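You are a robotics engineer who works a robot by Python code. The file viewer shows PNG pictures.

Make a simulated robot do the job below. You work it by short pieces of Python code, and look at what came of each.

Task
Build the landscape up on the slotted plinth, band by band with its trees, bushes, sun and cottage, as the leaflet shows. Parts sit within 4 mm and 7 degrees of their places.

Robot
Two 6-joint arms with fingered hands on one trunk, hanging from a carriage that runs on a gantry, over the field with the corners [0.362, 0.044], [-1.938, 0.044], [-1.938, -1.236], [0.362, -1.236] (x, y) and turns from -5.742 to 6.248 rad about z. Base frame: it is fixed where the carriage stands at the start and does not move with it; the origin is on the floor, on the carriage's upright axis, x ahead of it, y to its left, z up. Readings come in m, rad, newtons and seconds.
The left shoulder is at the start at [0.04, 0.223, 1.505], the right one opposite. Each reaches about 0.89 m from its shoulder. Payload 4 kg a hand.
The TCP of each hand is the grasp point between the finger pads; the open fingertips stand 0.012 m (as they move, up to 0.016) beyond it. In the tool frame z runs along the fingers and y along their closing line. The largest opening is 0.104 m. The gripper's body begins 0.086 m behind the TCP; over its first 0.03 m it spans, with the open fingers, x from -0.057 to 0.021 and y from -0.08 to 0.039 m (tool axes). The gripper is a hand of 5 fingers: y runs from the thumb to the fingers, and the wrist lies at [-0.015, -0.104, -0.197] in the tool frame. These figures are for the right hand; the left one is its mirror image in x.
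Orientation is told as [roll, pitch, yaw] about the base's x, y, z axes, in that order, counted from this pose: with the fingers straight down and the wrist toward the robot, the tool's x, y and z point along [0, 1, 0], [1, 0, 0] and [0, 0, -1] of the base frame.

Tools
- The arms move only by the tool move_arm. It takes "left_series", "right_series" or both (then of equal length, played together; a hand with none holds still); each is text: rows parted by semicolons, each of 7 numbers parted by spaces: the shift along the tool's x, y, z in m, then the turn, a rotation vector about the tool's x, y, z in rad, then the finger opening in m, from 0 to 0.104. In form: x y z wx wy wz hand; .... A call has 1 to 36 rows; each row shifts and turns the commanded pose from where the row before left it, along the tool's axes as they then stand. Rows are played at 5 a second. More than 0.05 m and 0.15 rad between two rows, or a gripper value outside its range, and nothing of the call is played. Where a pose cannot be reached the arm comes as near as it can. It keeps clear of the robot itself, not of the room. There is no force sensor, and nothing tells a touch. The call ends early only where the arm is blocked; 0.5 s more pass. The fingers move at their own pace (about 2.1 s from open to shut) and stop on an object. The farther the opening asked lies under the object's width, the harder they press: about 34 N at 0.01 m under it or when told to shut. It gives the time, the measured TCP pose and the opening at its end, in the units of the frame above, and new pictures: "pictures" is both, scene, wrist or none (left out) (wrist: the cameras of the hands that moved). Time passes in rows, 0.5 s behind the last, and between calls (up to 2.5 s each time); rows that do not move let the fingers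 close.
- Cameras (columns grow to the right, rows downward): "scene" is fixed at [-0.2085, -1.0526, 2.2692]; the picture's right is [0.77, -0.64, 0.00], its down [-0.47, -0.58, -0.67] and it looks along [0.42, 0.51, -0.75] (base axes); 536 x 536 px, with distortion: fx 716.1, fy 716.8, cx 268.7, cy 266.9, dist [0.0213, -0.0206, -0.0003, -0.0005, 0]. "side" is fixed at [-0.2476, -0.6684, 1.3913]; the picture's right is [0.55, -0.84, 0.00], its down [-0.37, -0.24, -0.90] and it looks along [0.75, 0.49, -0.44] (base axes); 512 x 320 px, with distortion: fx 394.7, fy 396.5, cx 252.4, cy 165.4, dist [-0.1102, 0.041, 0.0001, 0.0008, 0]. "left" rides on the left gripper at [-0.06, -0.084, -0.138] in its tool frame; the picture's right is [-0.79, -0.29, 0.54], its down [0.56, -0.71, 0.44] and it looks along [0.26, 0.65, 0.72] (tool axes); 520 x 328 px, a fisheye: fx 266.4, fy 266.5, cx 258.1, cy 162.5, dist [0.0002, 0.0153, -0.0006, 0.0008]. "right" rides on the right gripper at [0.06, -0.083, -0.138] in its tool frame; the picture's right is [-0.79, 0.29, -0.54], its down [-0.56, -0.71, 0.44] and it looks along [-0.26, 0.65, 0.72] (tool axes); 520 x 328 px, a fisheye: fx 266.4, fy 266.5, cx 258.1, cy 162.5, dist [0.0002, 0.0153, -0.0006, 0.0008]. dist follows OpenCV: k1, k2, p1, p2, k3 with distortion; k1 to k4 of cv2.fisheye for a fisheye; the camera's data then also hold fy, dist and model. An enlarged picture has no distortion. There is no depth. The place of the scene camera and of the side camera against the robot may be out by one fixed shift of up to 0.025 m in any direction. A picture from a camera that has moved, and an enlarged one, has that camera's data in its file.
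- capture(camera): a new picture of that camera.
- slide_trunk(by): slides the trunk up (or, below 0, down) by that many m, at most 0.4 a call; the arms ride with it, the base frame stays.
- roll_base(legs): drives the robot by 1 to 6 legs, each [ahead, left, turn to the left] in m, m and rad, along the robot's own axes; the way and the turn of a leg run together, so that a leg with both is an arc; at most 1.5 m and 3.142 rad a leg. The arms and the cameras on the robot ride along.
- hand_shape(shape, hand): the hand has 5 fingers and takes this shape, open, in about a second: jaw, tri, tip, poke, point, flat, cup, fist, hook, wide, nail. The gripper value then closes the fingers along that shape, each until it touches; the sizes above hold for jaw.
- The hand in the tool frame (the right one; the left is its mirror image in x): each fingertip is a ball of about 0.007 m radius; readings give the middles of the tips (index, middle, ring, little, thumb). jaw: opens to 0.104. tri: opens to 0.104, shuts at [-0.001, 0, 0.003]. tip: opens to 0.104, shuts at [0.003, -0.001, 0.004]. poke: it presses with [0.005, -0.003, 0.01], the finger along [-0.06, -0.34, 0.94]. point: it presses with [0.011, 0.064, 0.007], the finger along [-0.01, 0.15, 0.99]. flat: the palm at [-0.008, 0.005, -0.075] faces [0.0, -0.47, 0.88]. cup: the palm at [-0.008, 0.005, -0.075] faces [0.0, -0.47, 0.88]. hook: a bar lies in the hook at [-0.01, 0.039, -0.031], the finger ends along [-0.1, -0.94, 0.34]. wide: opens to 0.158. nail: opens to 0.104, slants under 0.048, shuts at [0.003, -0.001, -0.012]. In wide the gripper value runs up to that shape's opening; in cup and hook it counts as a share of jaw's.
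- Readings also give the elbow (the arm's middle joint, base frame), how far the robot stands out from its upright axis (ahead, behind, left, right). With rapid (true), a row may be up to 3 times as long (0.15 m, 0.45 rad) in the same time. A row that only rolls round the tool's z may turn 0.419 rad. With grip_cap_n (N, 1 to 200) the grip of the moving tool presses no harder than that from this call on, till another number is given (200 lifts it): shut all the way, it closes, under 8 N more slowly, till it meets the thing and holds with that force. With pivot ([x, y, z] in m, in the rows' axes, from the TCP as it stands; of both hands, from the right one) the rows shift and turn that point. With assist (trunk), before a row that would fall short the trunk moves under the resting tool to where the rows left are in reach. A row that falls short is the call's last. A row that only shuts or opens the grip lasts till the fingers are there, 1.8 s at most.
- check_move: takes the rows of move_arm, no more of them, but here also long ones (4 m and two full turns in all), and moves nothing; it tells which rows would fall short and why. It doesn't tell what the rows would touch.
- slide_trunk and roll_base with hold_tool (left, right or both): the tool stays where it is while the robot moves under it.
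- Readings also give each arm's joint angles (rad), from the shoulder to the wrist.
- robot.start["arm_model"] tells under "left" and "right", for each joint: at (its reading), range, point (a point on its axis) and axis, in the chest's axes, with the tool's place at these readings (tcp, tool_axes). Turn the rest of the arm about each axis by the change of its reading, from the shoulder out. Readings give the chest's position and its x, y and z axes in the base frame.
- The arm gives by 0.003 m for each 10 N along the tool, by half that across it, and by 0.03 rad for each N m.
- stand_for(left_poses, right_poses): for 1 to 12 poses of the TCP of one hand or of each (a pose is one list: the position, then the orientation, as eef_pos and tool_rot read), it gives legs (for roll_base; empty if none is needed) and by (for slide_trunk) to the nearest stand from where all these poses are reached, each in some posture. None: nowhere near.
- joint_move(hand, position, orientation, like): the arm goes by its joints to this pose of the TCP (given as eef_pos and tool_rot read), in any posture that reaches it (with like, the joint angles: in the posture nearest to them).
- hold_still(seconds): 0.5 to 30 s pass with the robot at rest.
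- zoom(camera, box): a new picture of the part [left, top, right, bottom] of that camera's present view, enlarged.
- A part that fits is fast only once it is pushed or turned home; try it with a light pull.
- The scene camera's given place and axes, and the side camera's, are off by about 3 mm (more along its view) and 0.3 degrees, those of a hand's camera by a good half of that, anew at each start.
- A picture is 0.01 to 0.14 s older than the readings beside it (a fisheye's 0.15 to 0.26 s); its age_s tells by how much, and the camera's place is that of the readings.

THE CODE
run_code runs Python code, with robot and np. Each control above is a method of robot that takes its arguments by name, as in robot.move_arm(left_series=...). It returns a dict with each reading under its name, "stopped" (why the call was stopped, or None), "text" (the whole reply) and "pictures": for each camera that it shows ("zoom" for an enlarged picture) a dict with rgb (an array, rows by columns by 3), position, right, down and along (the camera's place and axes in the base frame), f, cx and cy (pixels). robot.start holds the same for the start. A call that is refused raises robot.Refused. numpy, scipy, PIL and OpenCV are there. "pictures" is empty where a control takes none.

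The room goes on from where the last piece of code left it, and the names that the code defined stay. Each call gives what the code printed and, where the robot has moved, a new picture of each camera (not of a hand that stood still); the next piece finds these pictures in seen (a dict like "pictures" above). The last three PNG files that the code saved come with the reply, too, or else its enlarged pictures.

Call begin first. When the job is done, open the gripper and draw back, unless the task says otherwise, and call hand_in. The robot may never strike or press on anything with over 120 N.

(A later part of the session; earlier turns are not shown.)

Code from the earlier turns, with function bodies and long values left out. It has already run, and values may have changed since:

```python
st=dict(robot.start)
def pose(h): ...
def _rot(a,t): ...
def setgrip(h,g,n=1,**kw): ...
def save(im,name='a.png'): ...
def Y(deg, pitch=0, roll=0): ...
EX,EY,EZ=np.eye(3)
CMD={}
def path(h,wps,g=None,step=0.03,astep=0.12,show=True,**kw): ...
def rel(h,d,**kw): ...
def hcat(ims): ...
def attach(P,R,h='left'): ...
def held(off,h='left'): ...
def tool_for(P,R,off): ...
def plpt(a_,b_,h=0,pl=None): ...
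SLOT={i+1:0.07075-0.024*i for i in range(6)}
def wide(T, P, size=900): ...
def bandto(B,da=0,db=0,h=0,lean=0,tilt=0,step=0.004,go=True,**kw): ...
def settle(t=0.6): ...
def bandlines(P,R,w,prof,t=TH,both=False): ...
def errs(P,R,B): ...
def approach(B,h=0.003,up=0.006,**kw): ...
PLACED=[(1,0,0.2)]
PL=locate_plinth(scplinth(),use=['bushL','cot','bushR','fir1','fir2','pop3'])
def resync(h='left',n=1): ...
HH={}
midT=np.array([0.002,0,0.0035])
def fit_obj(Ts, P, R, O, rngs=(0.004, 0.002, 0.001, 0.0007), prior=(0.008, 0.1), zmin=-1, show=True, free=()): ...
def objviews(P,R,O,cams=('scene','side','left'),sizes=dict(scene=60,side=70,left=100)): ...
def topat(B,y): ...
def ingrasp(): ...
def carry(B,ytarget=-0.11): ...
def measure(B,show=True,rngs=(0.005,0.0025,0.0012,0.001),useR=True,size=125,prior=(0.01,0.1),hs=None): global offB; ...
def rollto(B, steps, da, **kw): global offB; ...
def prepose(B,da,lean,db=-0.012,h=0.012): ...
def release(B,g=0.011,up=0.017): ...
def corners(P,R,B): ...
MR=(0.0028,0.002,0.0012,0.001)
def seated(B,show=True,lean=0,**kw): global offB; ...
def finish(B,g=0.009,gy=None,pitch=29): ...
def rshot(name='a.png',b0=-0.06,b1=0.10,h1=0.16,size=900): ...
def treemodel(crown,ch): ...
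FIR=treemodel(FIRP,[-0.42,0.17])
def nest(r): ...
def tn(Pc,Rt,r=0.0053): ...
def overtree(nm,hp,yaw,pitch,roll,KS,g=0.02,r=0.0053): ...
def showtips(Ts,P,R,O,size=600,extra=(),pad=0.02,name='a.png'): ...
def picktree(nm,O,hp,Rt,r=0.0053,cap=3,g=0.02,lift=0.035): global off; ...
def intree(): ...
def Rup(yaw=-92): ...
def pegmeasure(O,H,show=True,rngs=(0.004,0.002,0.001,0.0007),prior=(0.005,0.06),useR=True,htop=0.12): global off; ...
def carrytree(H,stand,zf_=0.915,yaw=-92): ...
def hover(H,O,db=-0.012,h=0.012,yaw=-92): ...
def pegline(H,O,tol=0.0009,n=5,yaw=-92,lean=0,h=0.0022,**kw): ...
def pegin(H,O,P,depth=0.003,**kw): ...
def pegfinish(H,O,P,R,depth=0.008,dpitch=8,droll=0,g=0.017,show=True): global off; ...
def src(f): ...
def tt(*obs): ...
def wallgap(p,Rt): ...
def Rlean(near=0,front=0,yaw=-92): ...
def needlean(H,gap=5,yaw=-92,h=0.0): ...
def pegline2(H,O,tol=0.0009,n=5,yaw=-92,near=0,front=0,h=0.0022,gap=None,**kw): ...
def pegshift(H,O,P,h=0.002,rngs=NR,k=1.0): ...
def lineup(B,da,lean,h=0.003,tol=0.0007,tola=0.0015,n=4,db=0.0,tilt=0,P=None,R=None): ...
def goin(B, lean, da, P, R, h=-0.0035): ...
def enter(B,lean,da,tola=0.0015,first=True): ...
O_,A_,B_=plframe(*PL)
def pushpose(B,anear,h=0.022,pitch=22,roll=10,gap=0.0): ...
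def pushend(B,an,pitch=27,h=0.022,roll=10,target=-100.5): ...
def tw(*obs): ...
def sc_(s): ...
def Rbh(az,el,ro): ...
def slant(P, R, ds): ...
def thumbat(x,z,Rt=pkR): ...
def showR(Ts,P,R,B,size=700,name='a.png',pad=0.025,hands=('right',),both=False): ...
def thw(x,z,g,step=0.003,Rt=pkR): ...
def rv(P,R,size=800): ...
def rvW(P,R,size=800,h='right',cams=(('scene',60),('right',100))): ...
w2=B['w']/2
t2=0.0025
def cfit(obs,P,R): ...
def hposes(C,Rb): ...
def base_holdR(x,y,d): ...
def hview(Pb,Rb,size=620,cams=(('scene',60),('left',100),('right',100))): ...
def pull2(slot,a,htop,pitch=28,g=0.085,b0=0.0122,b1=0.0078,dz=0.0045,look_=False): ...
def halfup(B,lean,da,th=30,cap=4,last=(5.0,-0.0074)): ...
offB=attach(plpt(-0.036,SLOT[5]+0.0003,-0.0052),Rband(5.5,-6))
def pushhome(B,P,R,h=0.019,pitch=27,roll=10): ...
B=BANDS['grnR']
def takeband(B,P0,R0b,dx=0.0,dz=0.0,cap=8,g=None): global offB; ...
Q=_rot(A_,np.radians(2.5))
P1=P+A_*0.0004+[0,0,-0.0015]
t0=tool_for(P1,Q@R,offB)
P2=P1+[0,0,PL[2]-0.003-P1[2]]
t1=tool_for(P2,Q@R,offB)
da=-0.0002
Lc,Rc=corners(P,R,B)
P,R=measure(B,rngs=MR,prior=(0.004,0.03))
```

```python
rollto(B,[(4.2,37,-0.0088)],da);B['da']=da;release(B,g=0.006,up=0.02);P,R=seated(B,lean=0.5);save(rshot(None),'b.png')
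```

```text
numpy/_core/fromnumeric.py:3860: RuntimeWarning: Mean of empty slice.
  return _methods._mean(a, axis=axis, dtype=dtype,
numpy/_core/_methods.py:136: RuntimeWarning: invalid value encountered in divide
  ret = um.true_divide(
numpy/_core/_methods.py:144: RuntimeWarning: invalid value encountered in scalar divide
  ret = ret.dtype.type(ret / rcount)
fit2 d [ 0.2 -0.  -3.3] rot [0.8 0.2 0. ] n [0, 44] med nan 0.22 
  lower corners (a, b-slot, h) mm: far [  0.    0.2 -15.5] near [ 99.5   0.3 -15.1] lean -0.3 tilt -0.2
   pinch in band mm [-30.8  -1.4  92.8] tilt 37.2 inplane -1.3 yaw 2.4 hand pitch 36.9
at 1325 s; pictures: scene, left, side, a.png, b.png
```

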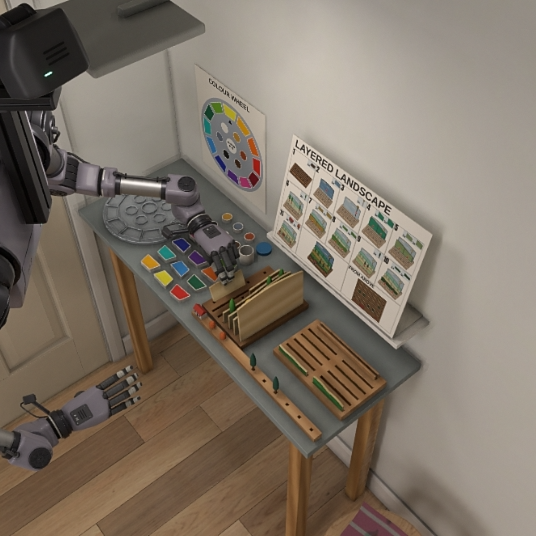

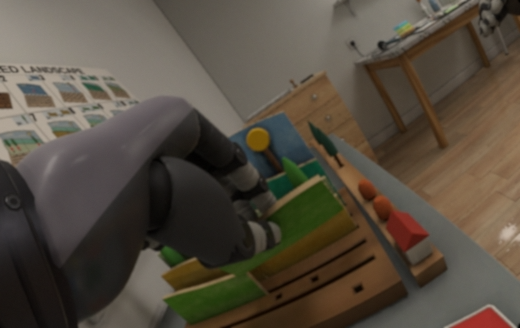

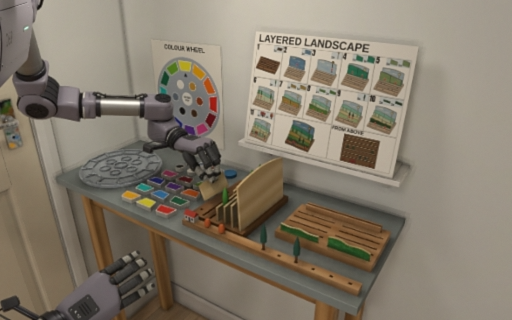

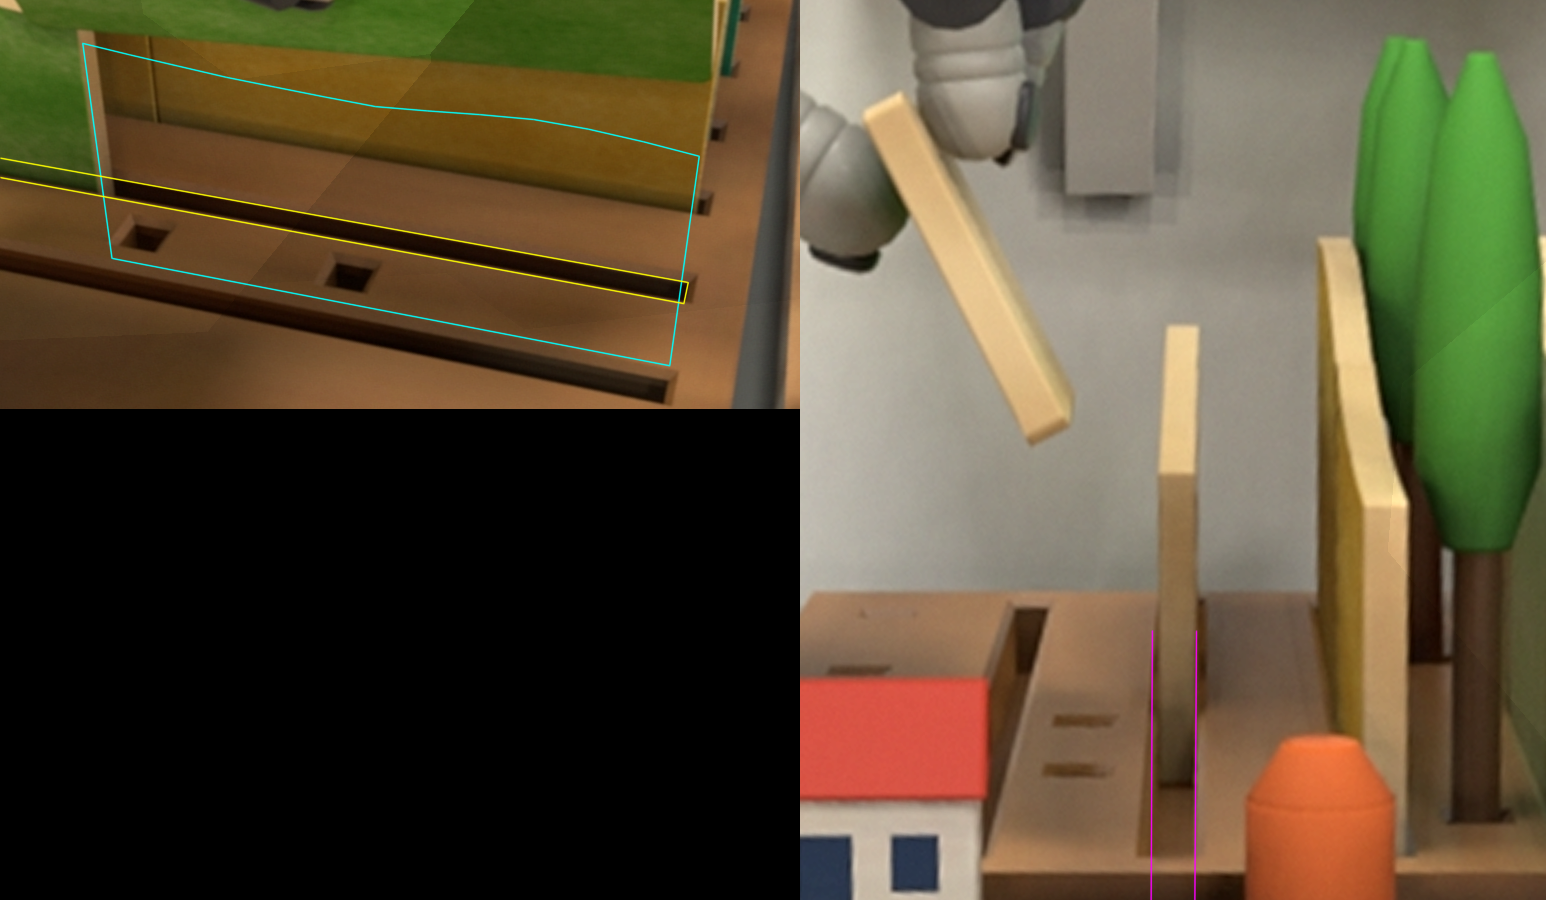

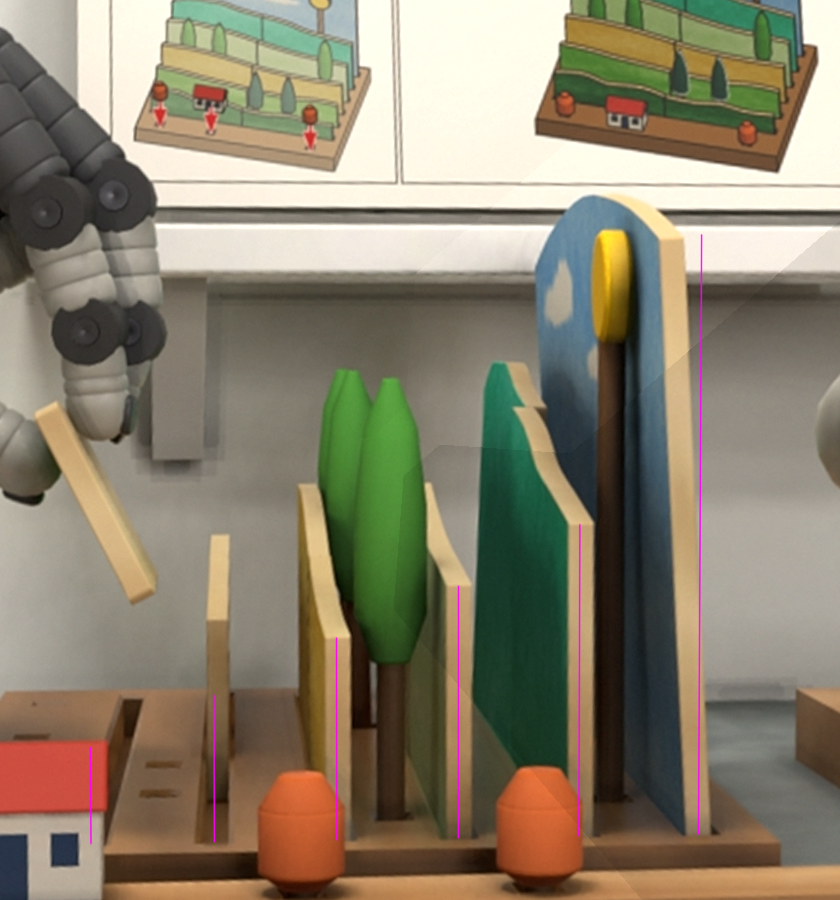

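```python
print(st['left_fingertips'],st['left_opening'])
setgrip('left',0.0,grip_cap_n=6);settle(0.8);resync();print(st['left_fingertips'])
p,Rt=CMD['left'];Rb=Rt@Y(0,-7).T;Pb=p+Rt@midT-Rb@[0,-0.0014,0.033];offB=attach(Pb,Rb)
P,R=measure(B,rngs=(0.006,0.004,0.002,0.0012,0.001),hs=0.11)
```

```text
[[-0.005, 0.0094, 0.0044], [0.0101, 0.0081, 0.0034], [0.0262, -0.0073, -0.0567], [0.0422, -0.009, -0.0627], [0.0006, -0.0099, 0.0027]] 0.0035
[[-0.0061, 0.0078, 0.0041], [0.0099, 0.0069, 0.0027], [0.027, -0.0051, -0.0646], [0.0433, -0.0082, -0.0692], [-0.0003, -0.0094, 0.003]]
fit2 d [-0.6 -2.4 -3.8] rot [-0.3  0.4 -0.8] n [24, 22] med 0.15 0.05 
  lower corners (a, b-slot, h) mm: far [ 1.8 -6.  45. ] near [101.1 -11.5  48.2] lean 29.7 tilt -1.9
   pinch in band mm [-3.1 -1.6 37.5] tilt 7.1 inplane 0.7 yaw -0.5 hand pitch 36.9
at 1329 s; pictures: scene, side, a.png
```

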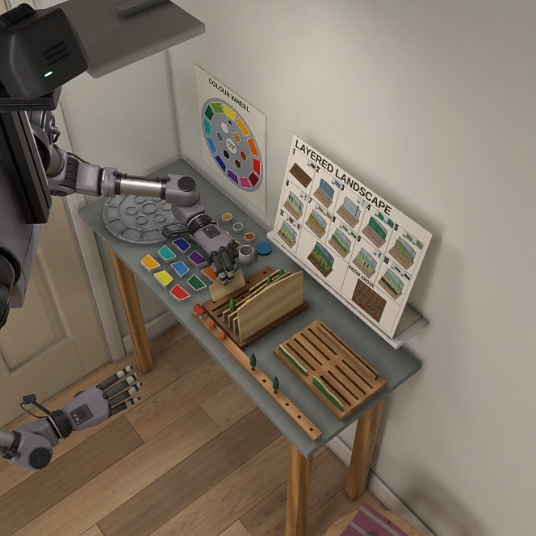

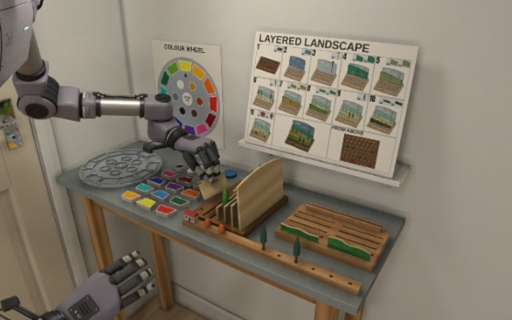

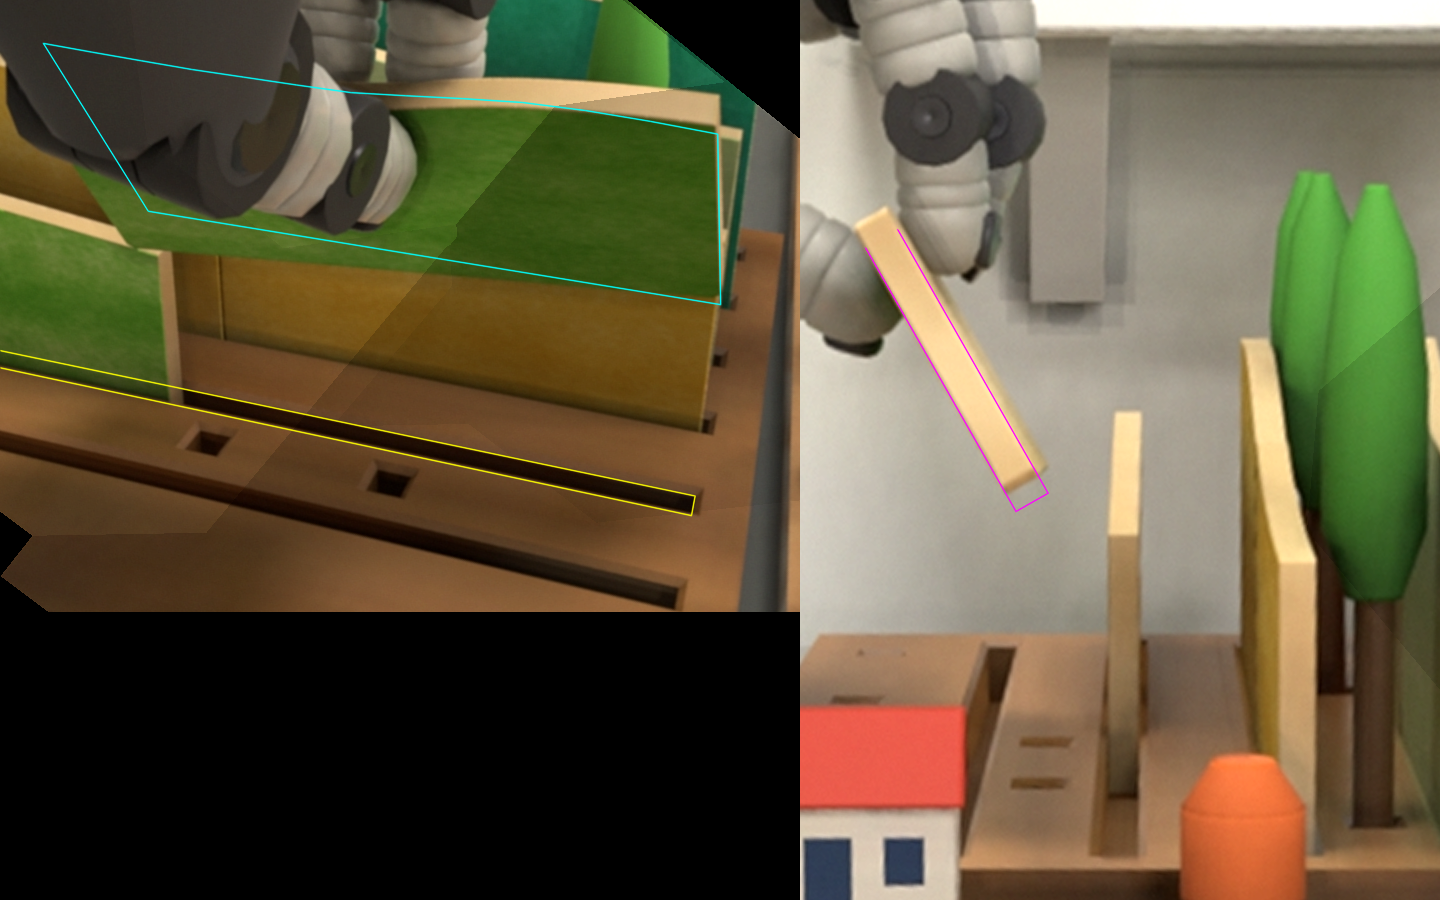

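```python
p,Rt=CMD['left'];Rb=Rt@Y(0,-7).T;Rb=Rb@_rot(EX,np.radians(-7));Pb=p+Rt@midT-Rb@[0,-0.002,0.035];offB=attach(Pb,Rb)
P,R=measure(B,rngs=(0.006,0.004,0.002,0.0012,0.001),hs=0.11)
```

```text
fit2 d [3.1 3.  2.2] rot [ 0.5 -2.7  3.1] n [16, 26] med 0.23 0.23 
  lower corners (a, b-slot, h) mm: far [  2.2 -10.9  46.7] near [101.2 -15.7  55.3] lean 29.1 tilt -4.9
   pinch in band mm [-1.6 -2.2 31.3] tilt 7.5 inplane 3.1 yaw 1.4 hand pitch 36.9
at 1331 s; pictures: a.png
```

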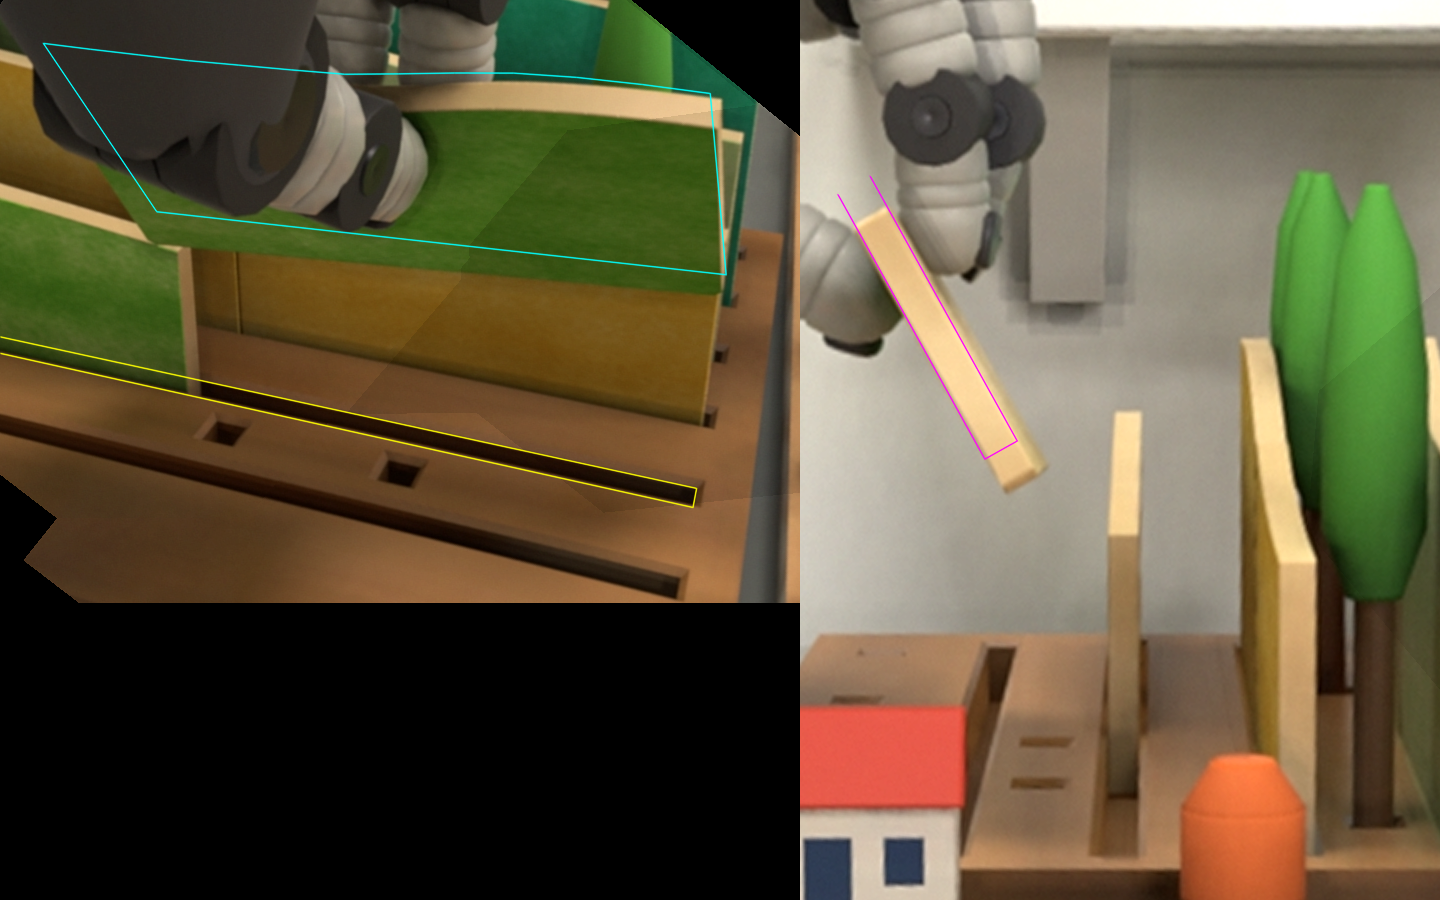

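```python
L=bandlines(P,R,B['w'],B['prof'],both=True)[0];bb=SLOT[5];a0=B['a']
W0=wide(B['TL'],np.vstack([L,plpt(a0-B['w']/2-0.005,bb-0.015),plpt(a0+B['w']/2+0.01,bb-0.015),plpt(a0+B['w']/2+0.01,bb+0.015)]),800)
W1=wide(B['TR'],np.array([plpt(0.05,bb+d_,h_) for d_ in(-0.04,0.04) for h_ in(-0.01,0.11)]),900);hR=topat(B,-w2)
obs=[(W0,(-t2,-w2,hR),(718,128)),(W0,(t2,-w2,hR),(721,99)),(W0,(-t2,-w2,0),(720,293)),(W0,(-t2,w2,0),(148,244)),(W1,(-t2,-w2,hR),(55,226)),(W1,(t2,-w2,hR),(86,207)),(W1,(-t2,-w2,0),(206,493)),(W1,(t2,-w2,0),(238,474))]
P,R=cfit(obs,P,R);offB=attach(P,R);print(ingrasp());P,R=measure(B,rngs=(0.0015,0.0012,0.001),hs=0.11,prior=(0.002,0.02))
```

```text
px [-0.6 -3.5 -0.3 -4.8  3.  -0.7 -1.5 -0.7 -1.8  4.4 -0.6  4.8 -0.4 -0.1 -0.3  0.3]
pinch in band mm [ 1.6 -1.8 35.1] tilt 6.6 inplane 1.2 yaw 4.8
fit2 d [ 0.6 -1.  -0.8] rot [-0.7 -0.9 -0.1] n [48, 29] med 0.03 0.05 
  lower corners (a, b-slot, h) mm: far [  1.1 -13.4  42.3] near [100.3 -11.8  49.2] lean 30.8 tilt -4.0
   pinch in band mm [ 1.3 -2.  36.2] tilt 6.0 inplane 0.5 yaw 4.1 hand pitch 36.9
at 1334 s; pictures: a.png
```

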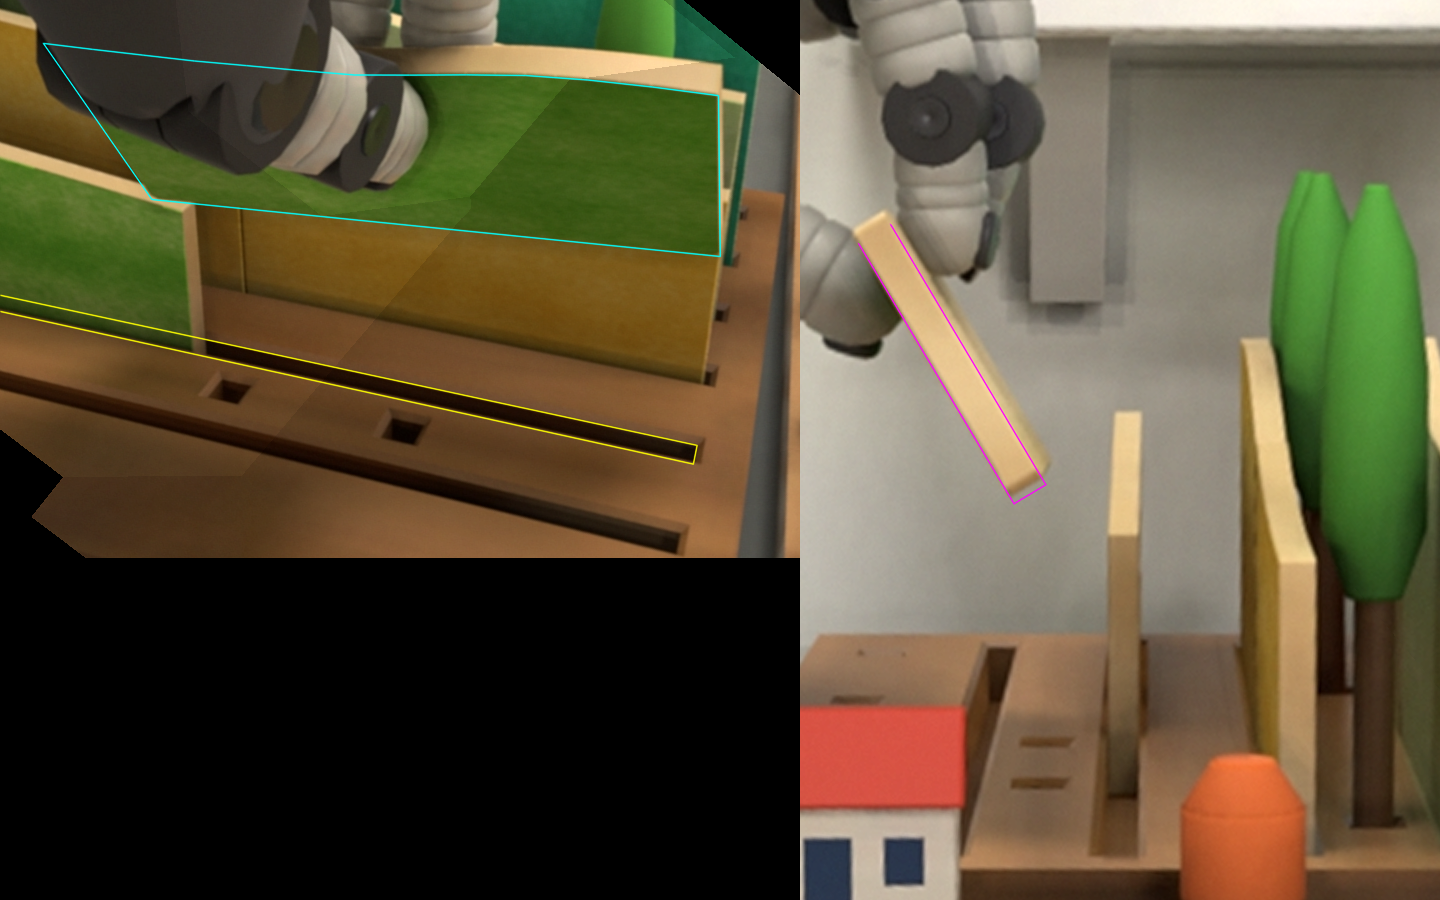

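```python
t0=bandto(B,da=0.003,db=-0.016,h=0.03,lean=16,go=False);t1=bandto(B,da=0.0025,db=-0.008,h=0.008,lean=11,go=False);t2=bandto(B,da=0.001,db=-0.001,h=0.0035,lean=10.5,go=False)
path('left',[(t0[0],t0[1],None,0.008),(t1[0],t1[1],None,0.006),(t2[0],t2[1],None,0.003)],astep=0.06,show=False);settle(0.5);P,R=measure(B,rngs=(0.004,0.0028,0.002,0.0012,0.001));print(st['left_fingertips'])
```

```text
fit2 d [-1.5  1.3 -0.3] rot [0.1 0.8 1.2] n [49, 55] med 0.05 0.11 
  lower corners (a, b-slot, h) mm: far [ 3.  -1.9  2.8] near [102.5   0.1   4.1] lean 11.2 tilt -0.8
   pinch in band mm [ 1.6 -0.9 36.3] tilt 5.2 inplane 1.0 yaw 5.4 hand pitch 16.9
[[-0.0061, 0.0078, 0.0041], [0.0099, 0.0069, 0.0027], [0.027, -0.0038, -0.0663], [0.0434, -0.0071, -0.0702], [-0.0002, -0.0089, 0.002]]
at 1339 s; pictures: scene, left, side, a.png
```

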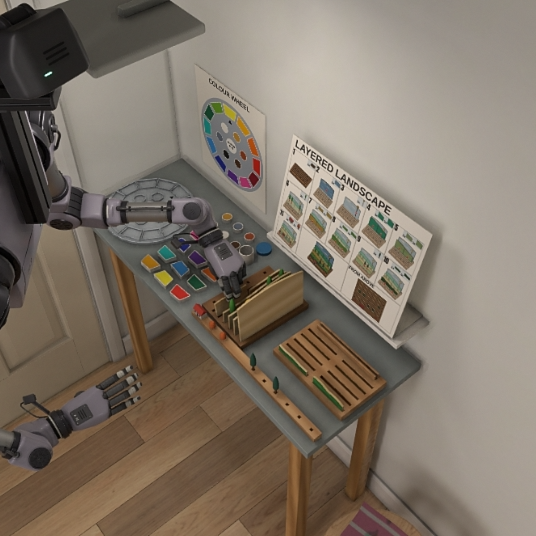

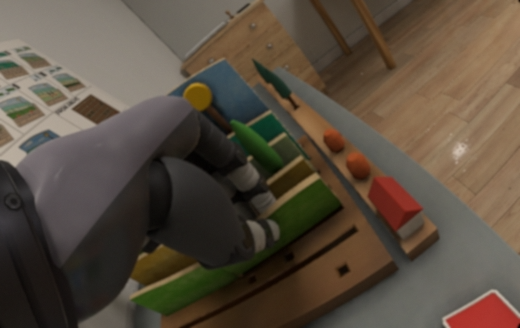

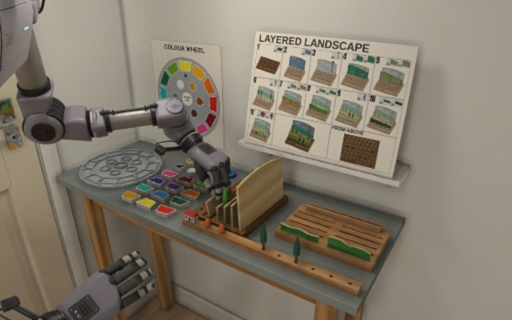

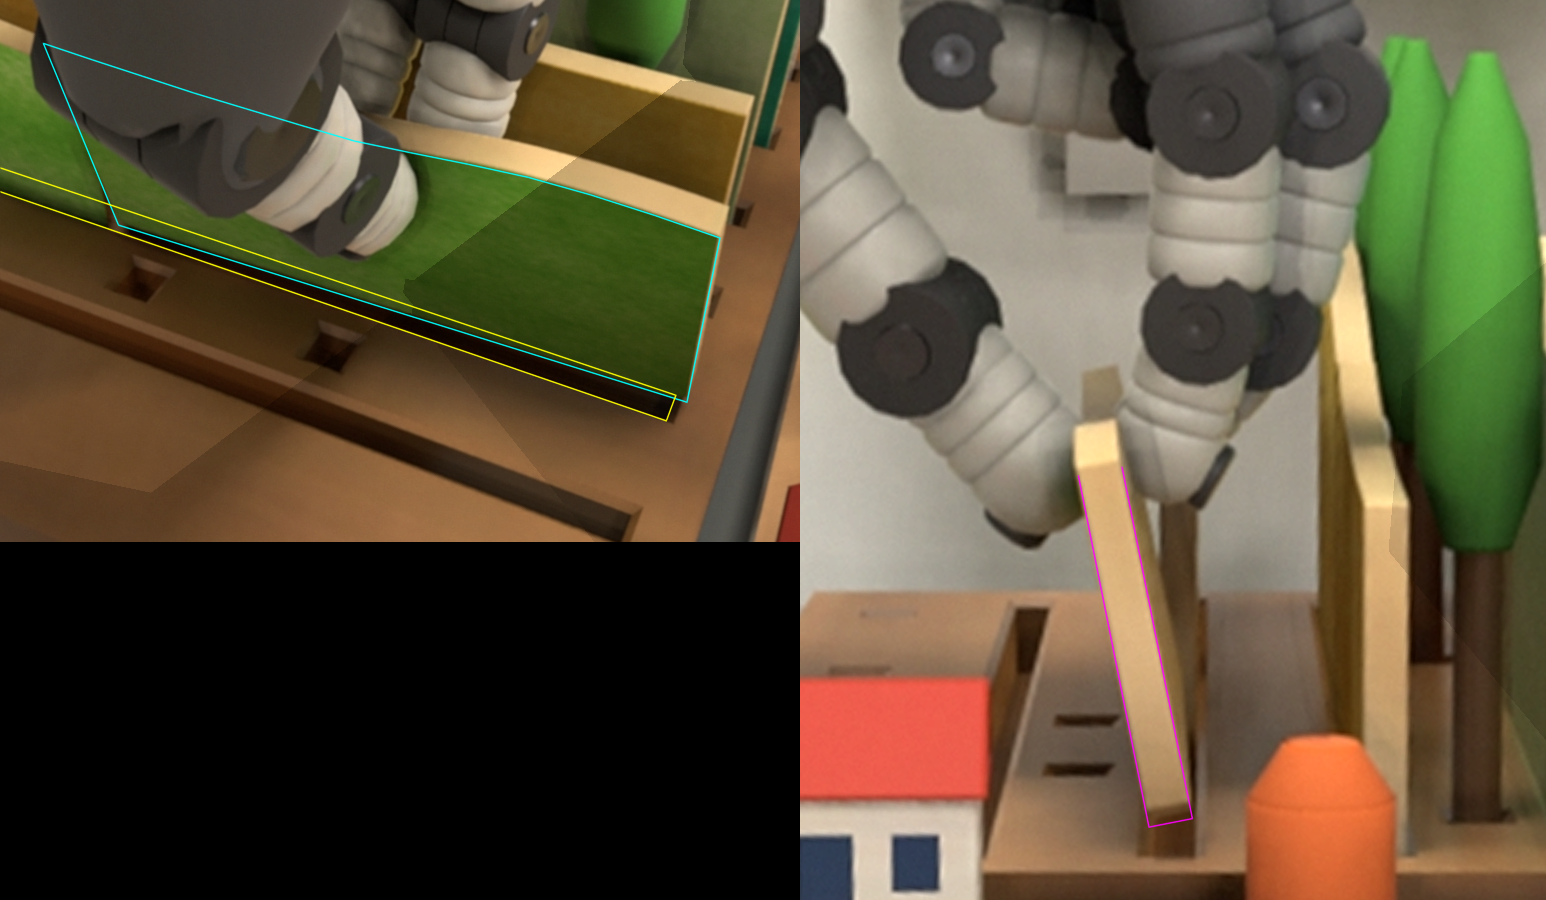

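```python
P,R=lineup(B,-0.0002,10,h=0.0027,tola=0.0008,tol=0.0009,n=3);e=errs(P,R,B);print(np.round(np.array(e)*1000,1))
if max(abs(e[1]),abs(e[2]))<0.0012 and abs(e[0]+0.0002)<0.001:
    rel('left',-B_*(e[1]+e[2])/2*0.7-A_*(e[0]+0.0002)*0.6+[0,0,PL[2]-0.0032-P[2]],step=0.002,show=False);settle(0.5);P,R=measure(B,rngs=MR,prior=(0.004,0.03))
```

```text
fit2 d [0.7 1.4 0.5] rot [0.2 0.4 1.1] n [44, 60] med 0.21 0.15 
  lower corners (a, b-slot, h) mm: far [-0.4 -1.5  2.8] near [99.   1.3  4.1] lean 11.8 tilt -0.7
   pinch in band mm [ 1.9 -1.7 35.5] tilt 4.6 inplane 1.1 yaw 6.6 hand pitch 16.3
fit2 d [ 0.5 -0.1 -0.1] rot [-0.  -0.8 -0.1] n [46, 53] med 0.07 0.15 
  lower corners (a, b-slot, h) mm: far [-0.3  0.5  3.4] near [99.2  0.3  1.9] lean 10.0 tilt 0.8
   pinch in band mm [ 1.6 -1.7 35.7] tilt 4.7 inplane 0.3 yaw 6.4 hand pitch 14.6
fit2 d [ 0.5 -0.2 -0.3] rot [ 0.9 -0.6 -0.4] n [47, 58] med 0.05 0.17 
  lower corners (a, b-slot, h) mm: far [-0.3  0.8  3.2] near [99.2 -0.   1.6] lean 10.3 tilt 0.9
   pinch in band mm [ 1.4 -1.9 36. ] tilt 4.5 inplane -0.3 yaw 5.8 hand pitch 14.6
[-0.7  0.8 -0. ]
fit2 d [-0.5  0.2 -0.4] rot [-0.7  0.4  0.4] n [21, 50] med 0.03 0.17 
  lower corners (a, b-slot, h) mm: far [ 0.6  0.8 -3. ] near [100.1   0.7  -3.9] lean 11.8 tilt 0.5
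   pinch in band mm [ 1.8 -1.6 36.4] tilt 3.0 inplane -0.1 yaw 6.3 hand pitch 14.6
at 1353 s; pictures: scene, left, side, a.png
```

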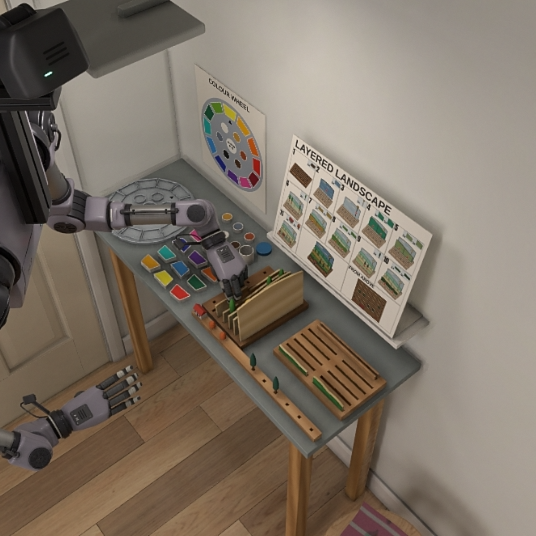

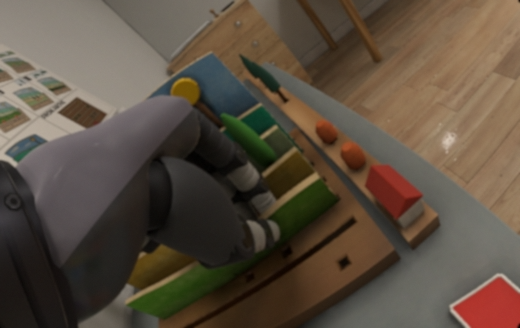

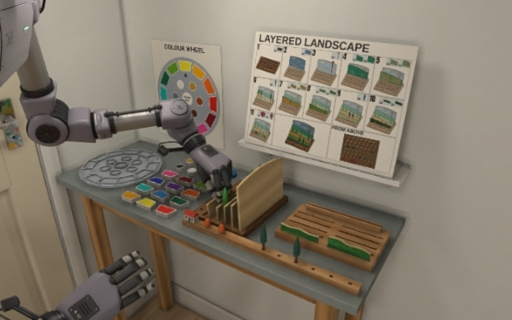

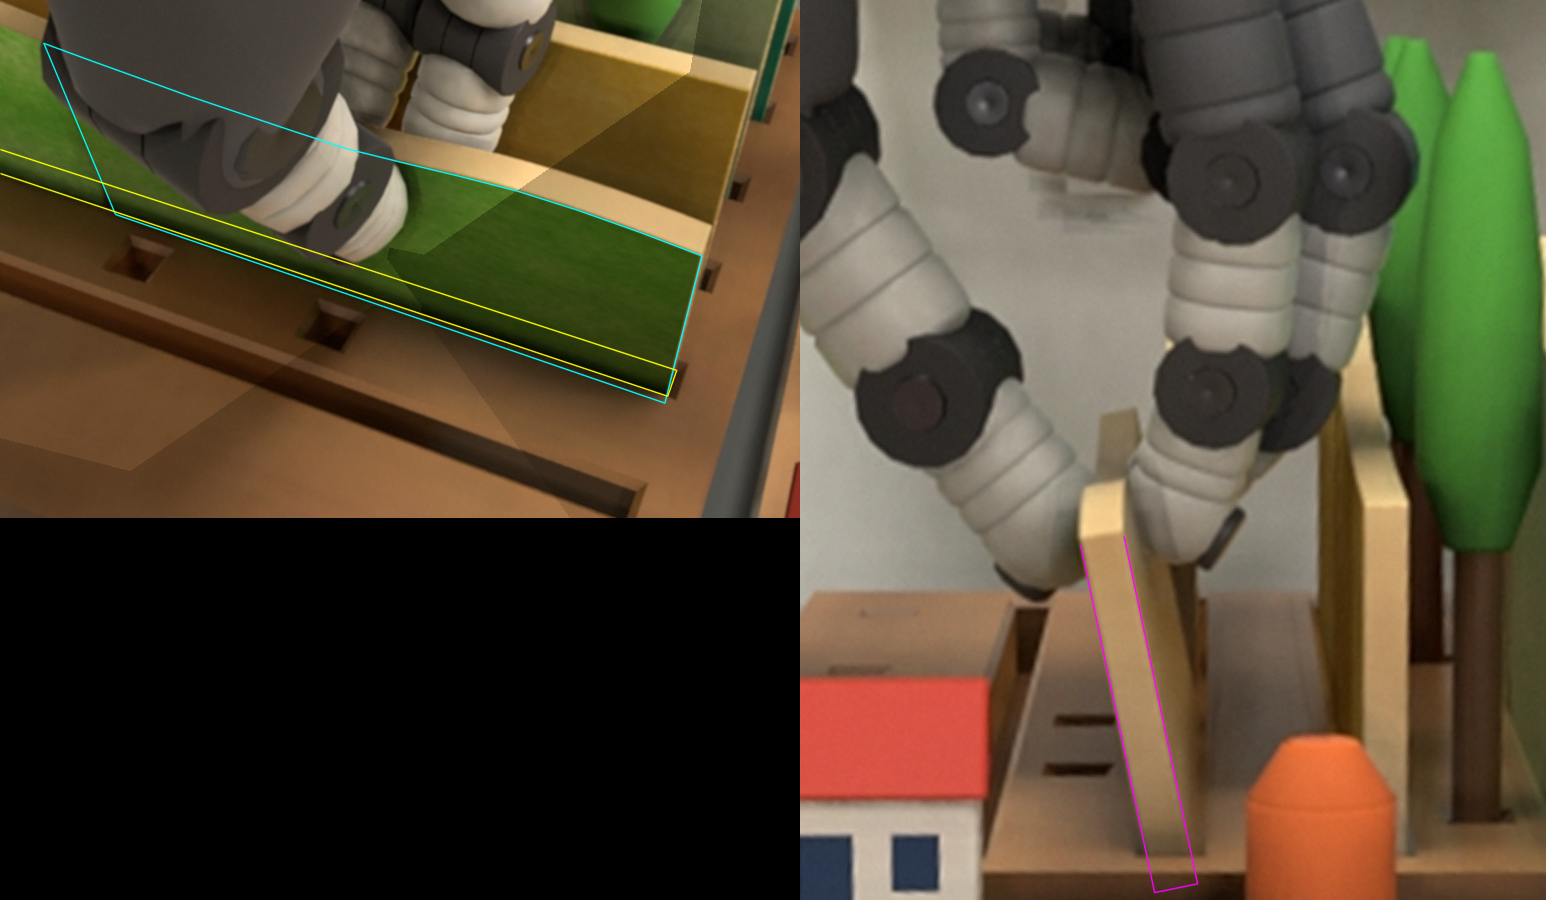

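```python
da=-0.0001
rollto(B,[(10.3,19,-0.0047),(8,23.5,-0.006),(5.8,28,-0.0073)],da,grip_cap_n=3);im=rshot(None,b0=-0.07,b1=0.03,h1=0.09,size=700)
setgrip('left',0.011,n=3);settle(0.5);save(hcat([im,rshot(None,b0=-0.07,b1=0.03,h1=0.09,size=700)]),'b.png');print(st['left_fingertips'])
B['da']=da;P,R=seated(B,lean=0.5)
```

```text
[[-0.0068, 0.0135, 0.0035], [0.0101, 0.0118, 0.0039], [0.0263, -0.0072, -0.0542], [0.0419, -0.0099, -0.0621], [0.0005, -0.0126, 0.0034]]
fit2 d [ 0.4 -0.1 -0.2] rot [ 0.7 -0.3 -0. ] n [21, 52] med 0.04 0.12 
  lower corners (a, b-slot, h) mm: far [ -0.1   0.3 -11.9] near [ 99.4   0.3 -12.4] lean -0.2 tilt 0.3
   pinch in band mm [-2.5 -1.8 41.8] tilt 28.1 inplane 2.3 yaw 5.7 hand pitch 28.0
at 1362 s; pictures: scene, left, side, b.png, a.png
```

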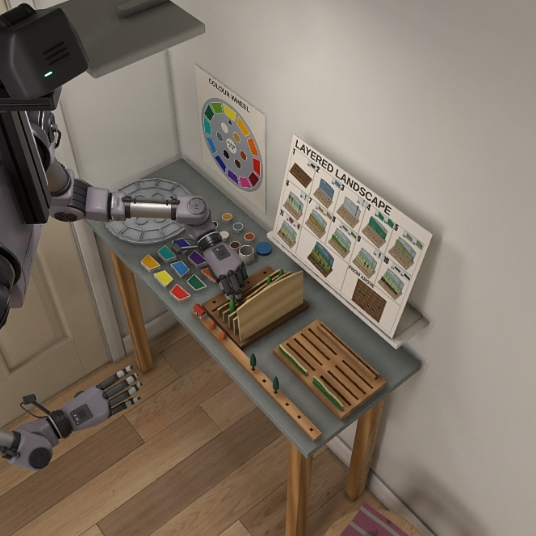

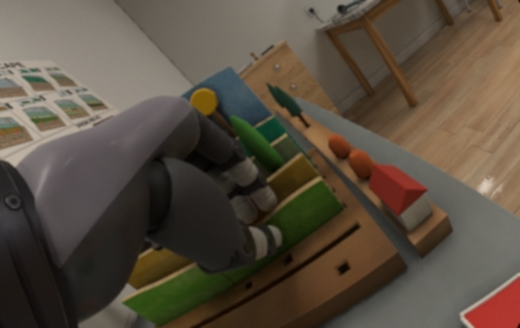

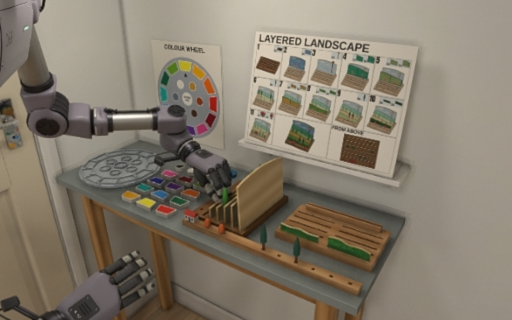

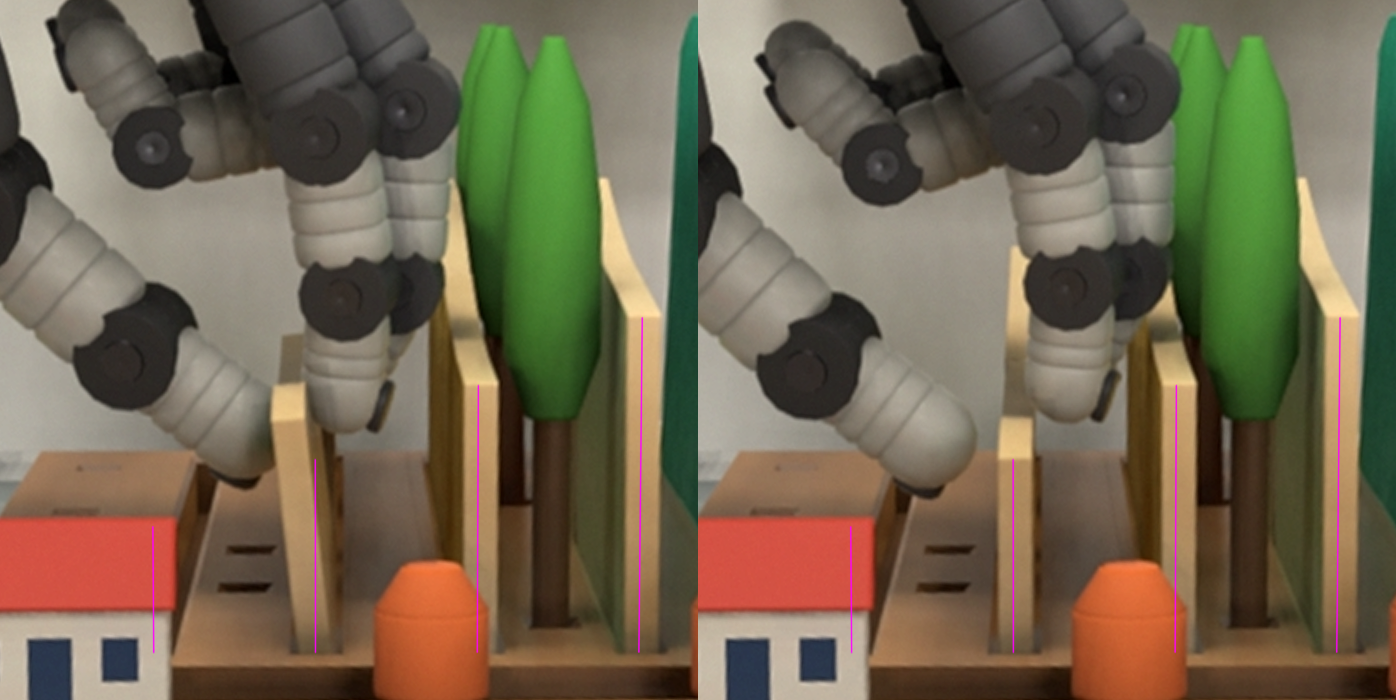

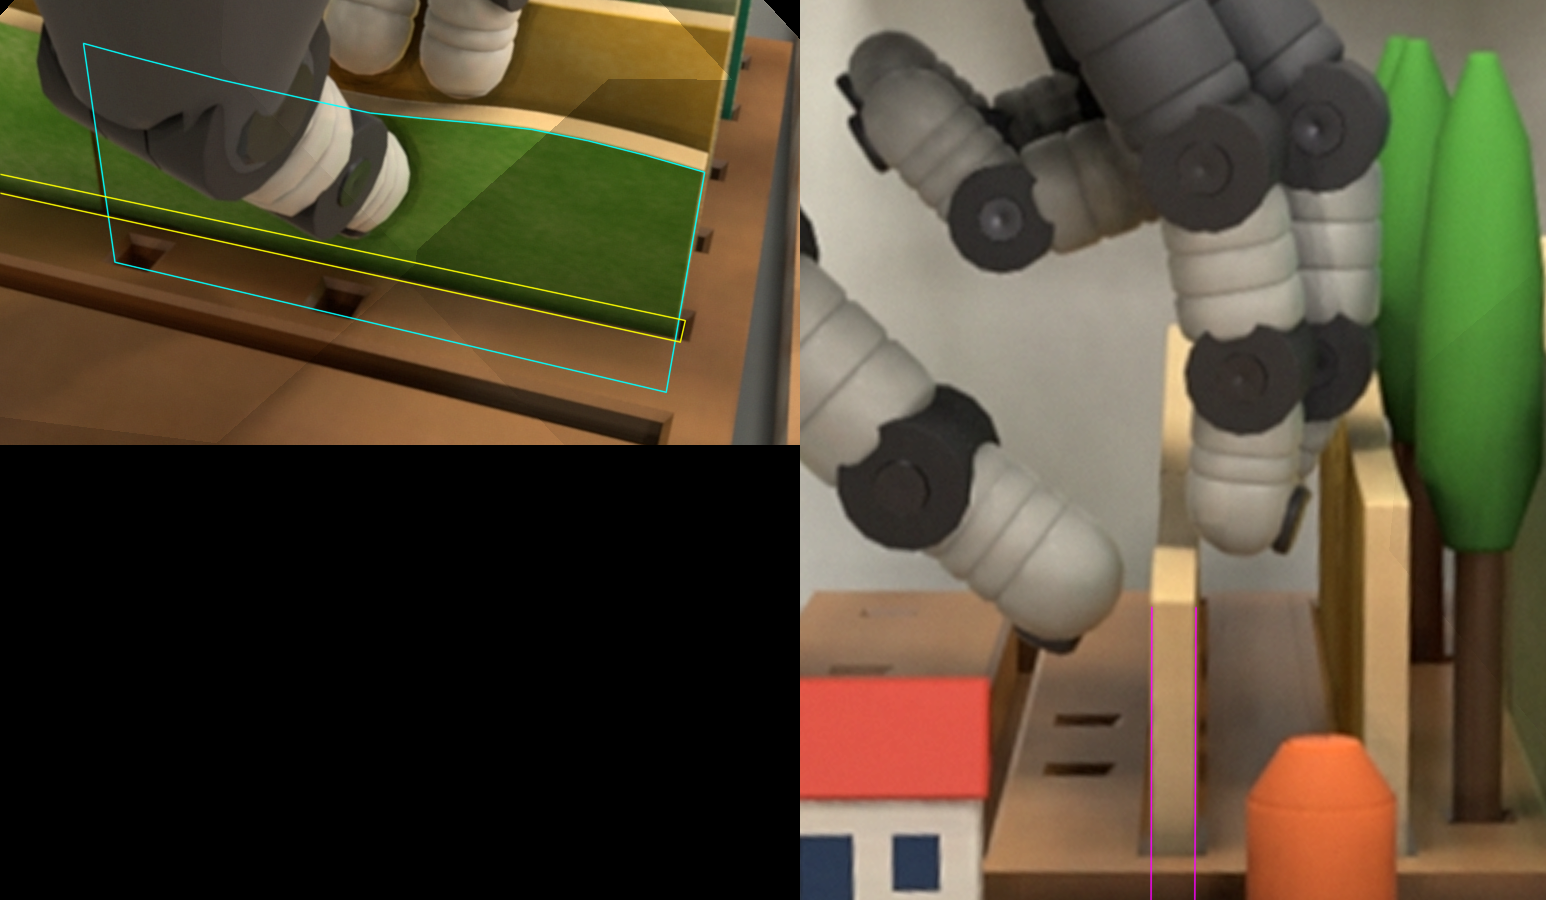

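```python
p=CMD['left'][0];path('left',[(p+[0,0,0.014],None,None,0.004),(p+[0,0,0.025]-B_*0.008,None,None,0.006),(p+[0,0,0.07]-B_*0.03,None,None,0.012)],show=False);PLACED.append((5,B['a'],0.1)) if not any(k==5 and a>0 for k,a,w in PLACED) else None
for V,ch in FIR['parts']:
    rr=np.hypot(V[:,0],V[:,1]);print(sorted(set((round(z*1000,1),round(r*1000,1)) for z,r in zip(V[:,2],rr))))
Rt=overtree('firA',0.043,-65,-9,8,(-0.28,-0.16,-38),g=0.024,r=0.007)
P,R=HH['firA']-[0,0,0.012],np.eye(3);Ts=objviews(P,R,FIR);P,R=fit_obj(Ts,P,R,FIR,zmin=0.818,rngs=(0.003,0.002,0.001));showtips(Ts,P,R,FIR,size=600,pad=0.03);print(np.round(pose('left')[0]-CMD['left'][0],4))
```

```text
[(np.float64(0.0), np.float64(2.2)), (np.float64(0.8), np.float64(3.0)), (np.float64(35.0), np.float64(3.0))]
[(np.float64(34.0), np.float64(7.5)), (np.float64(48.0), np.float64(7.5)), (np.float64(64.0), np.float64(5.3)), (np.float64(80.0), np.float64(1.0))]
base [ -0.279  -0.043 -37.994   1.409] left [0.2183, -0.1236, 1.0038] [0.178, -0.18, -1.607]
base [ -0.281  -0.162 -38.133   1.409] left [0.2165, -0.244, 1.0034] [0.178, -0.18, -1.61]
fit d [-0.   0.1  0.7] +- [0.3 0.2 0.2] rot [ 0.3 -0.3  6.1] n [40, 55, 40] inl 123 med 0.1 camshift []
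[ 0.0003 -0.0017 -0.0002]
at 1376 s; pictures: scene, right, left, side, a.png
```

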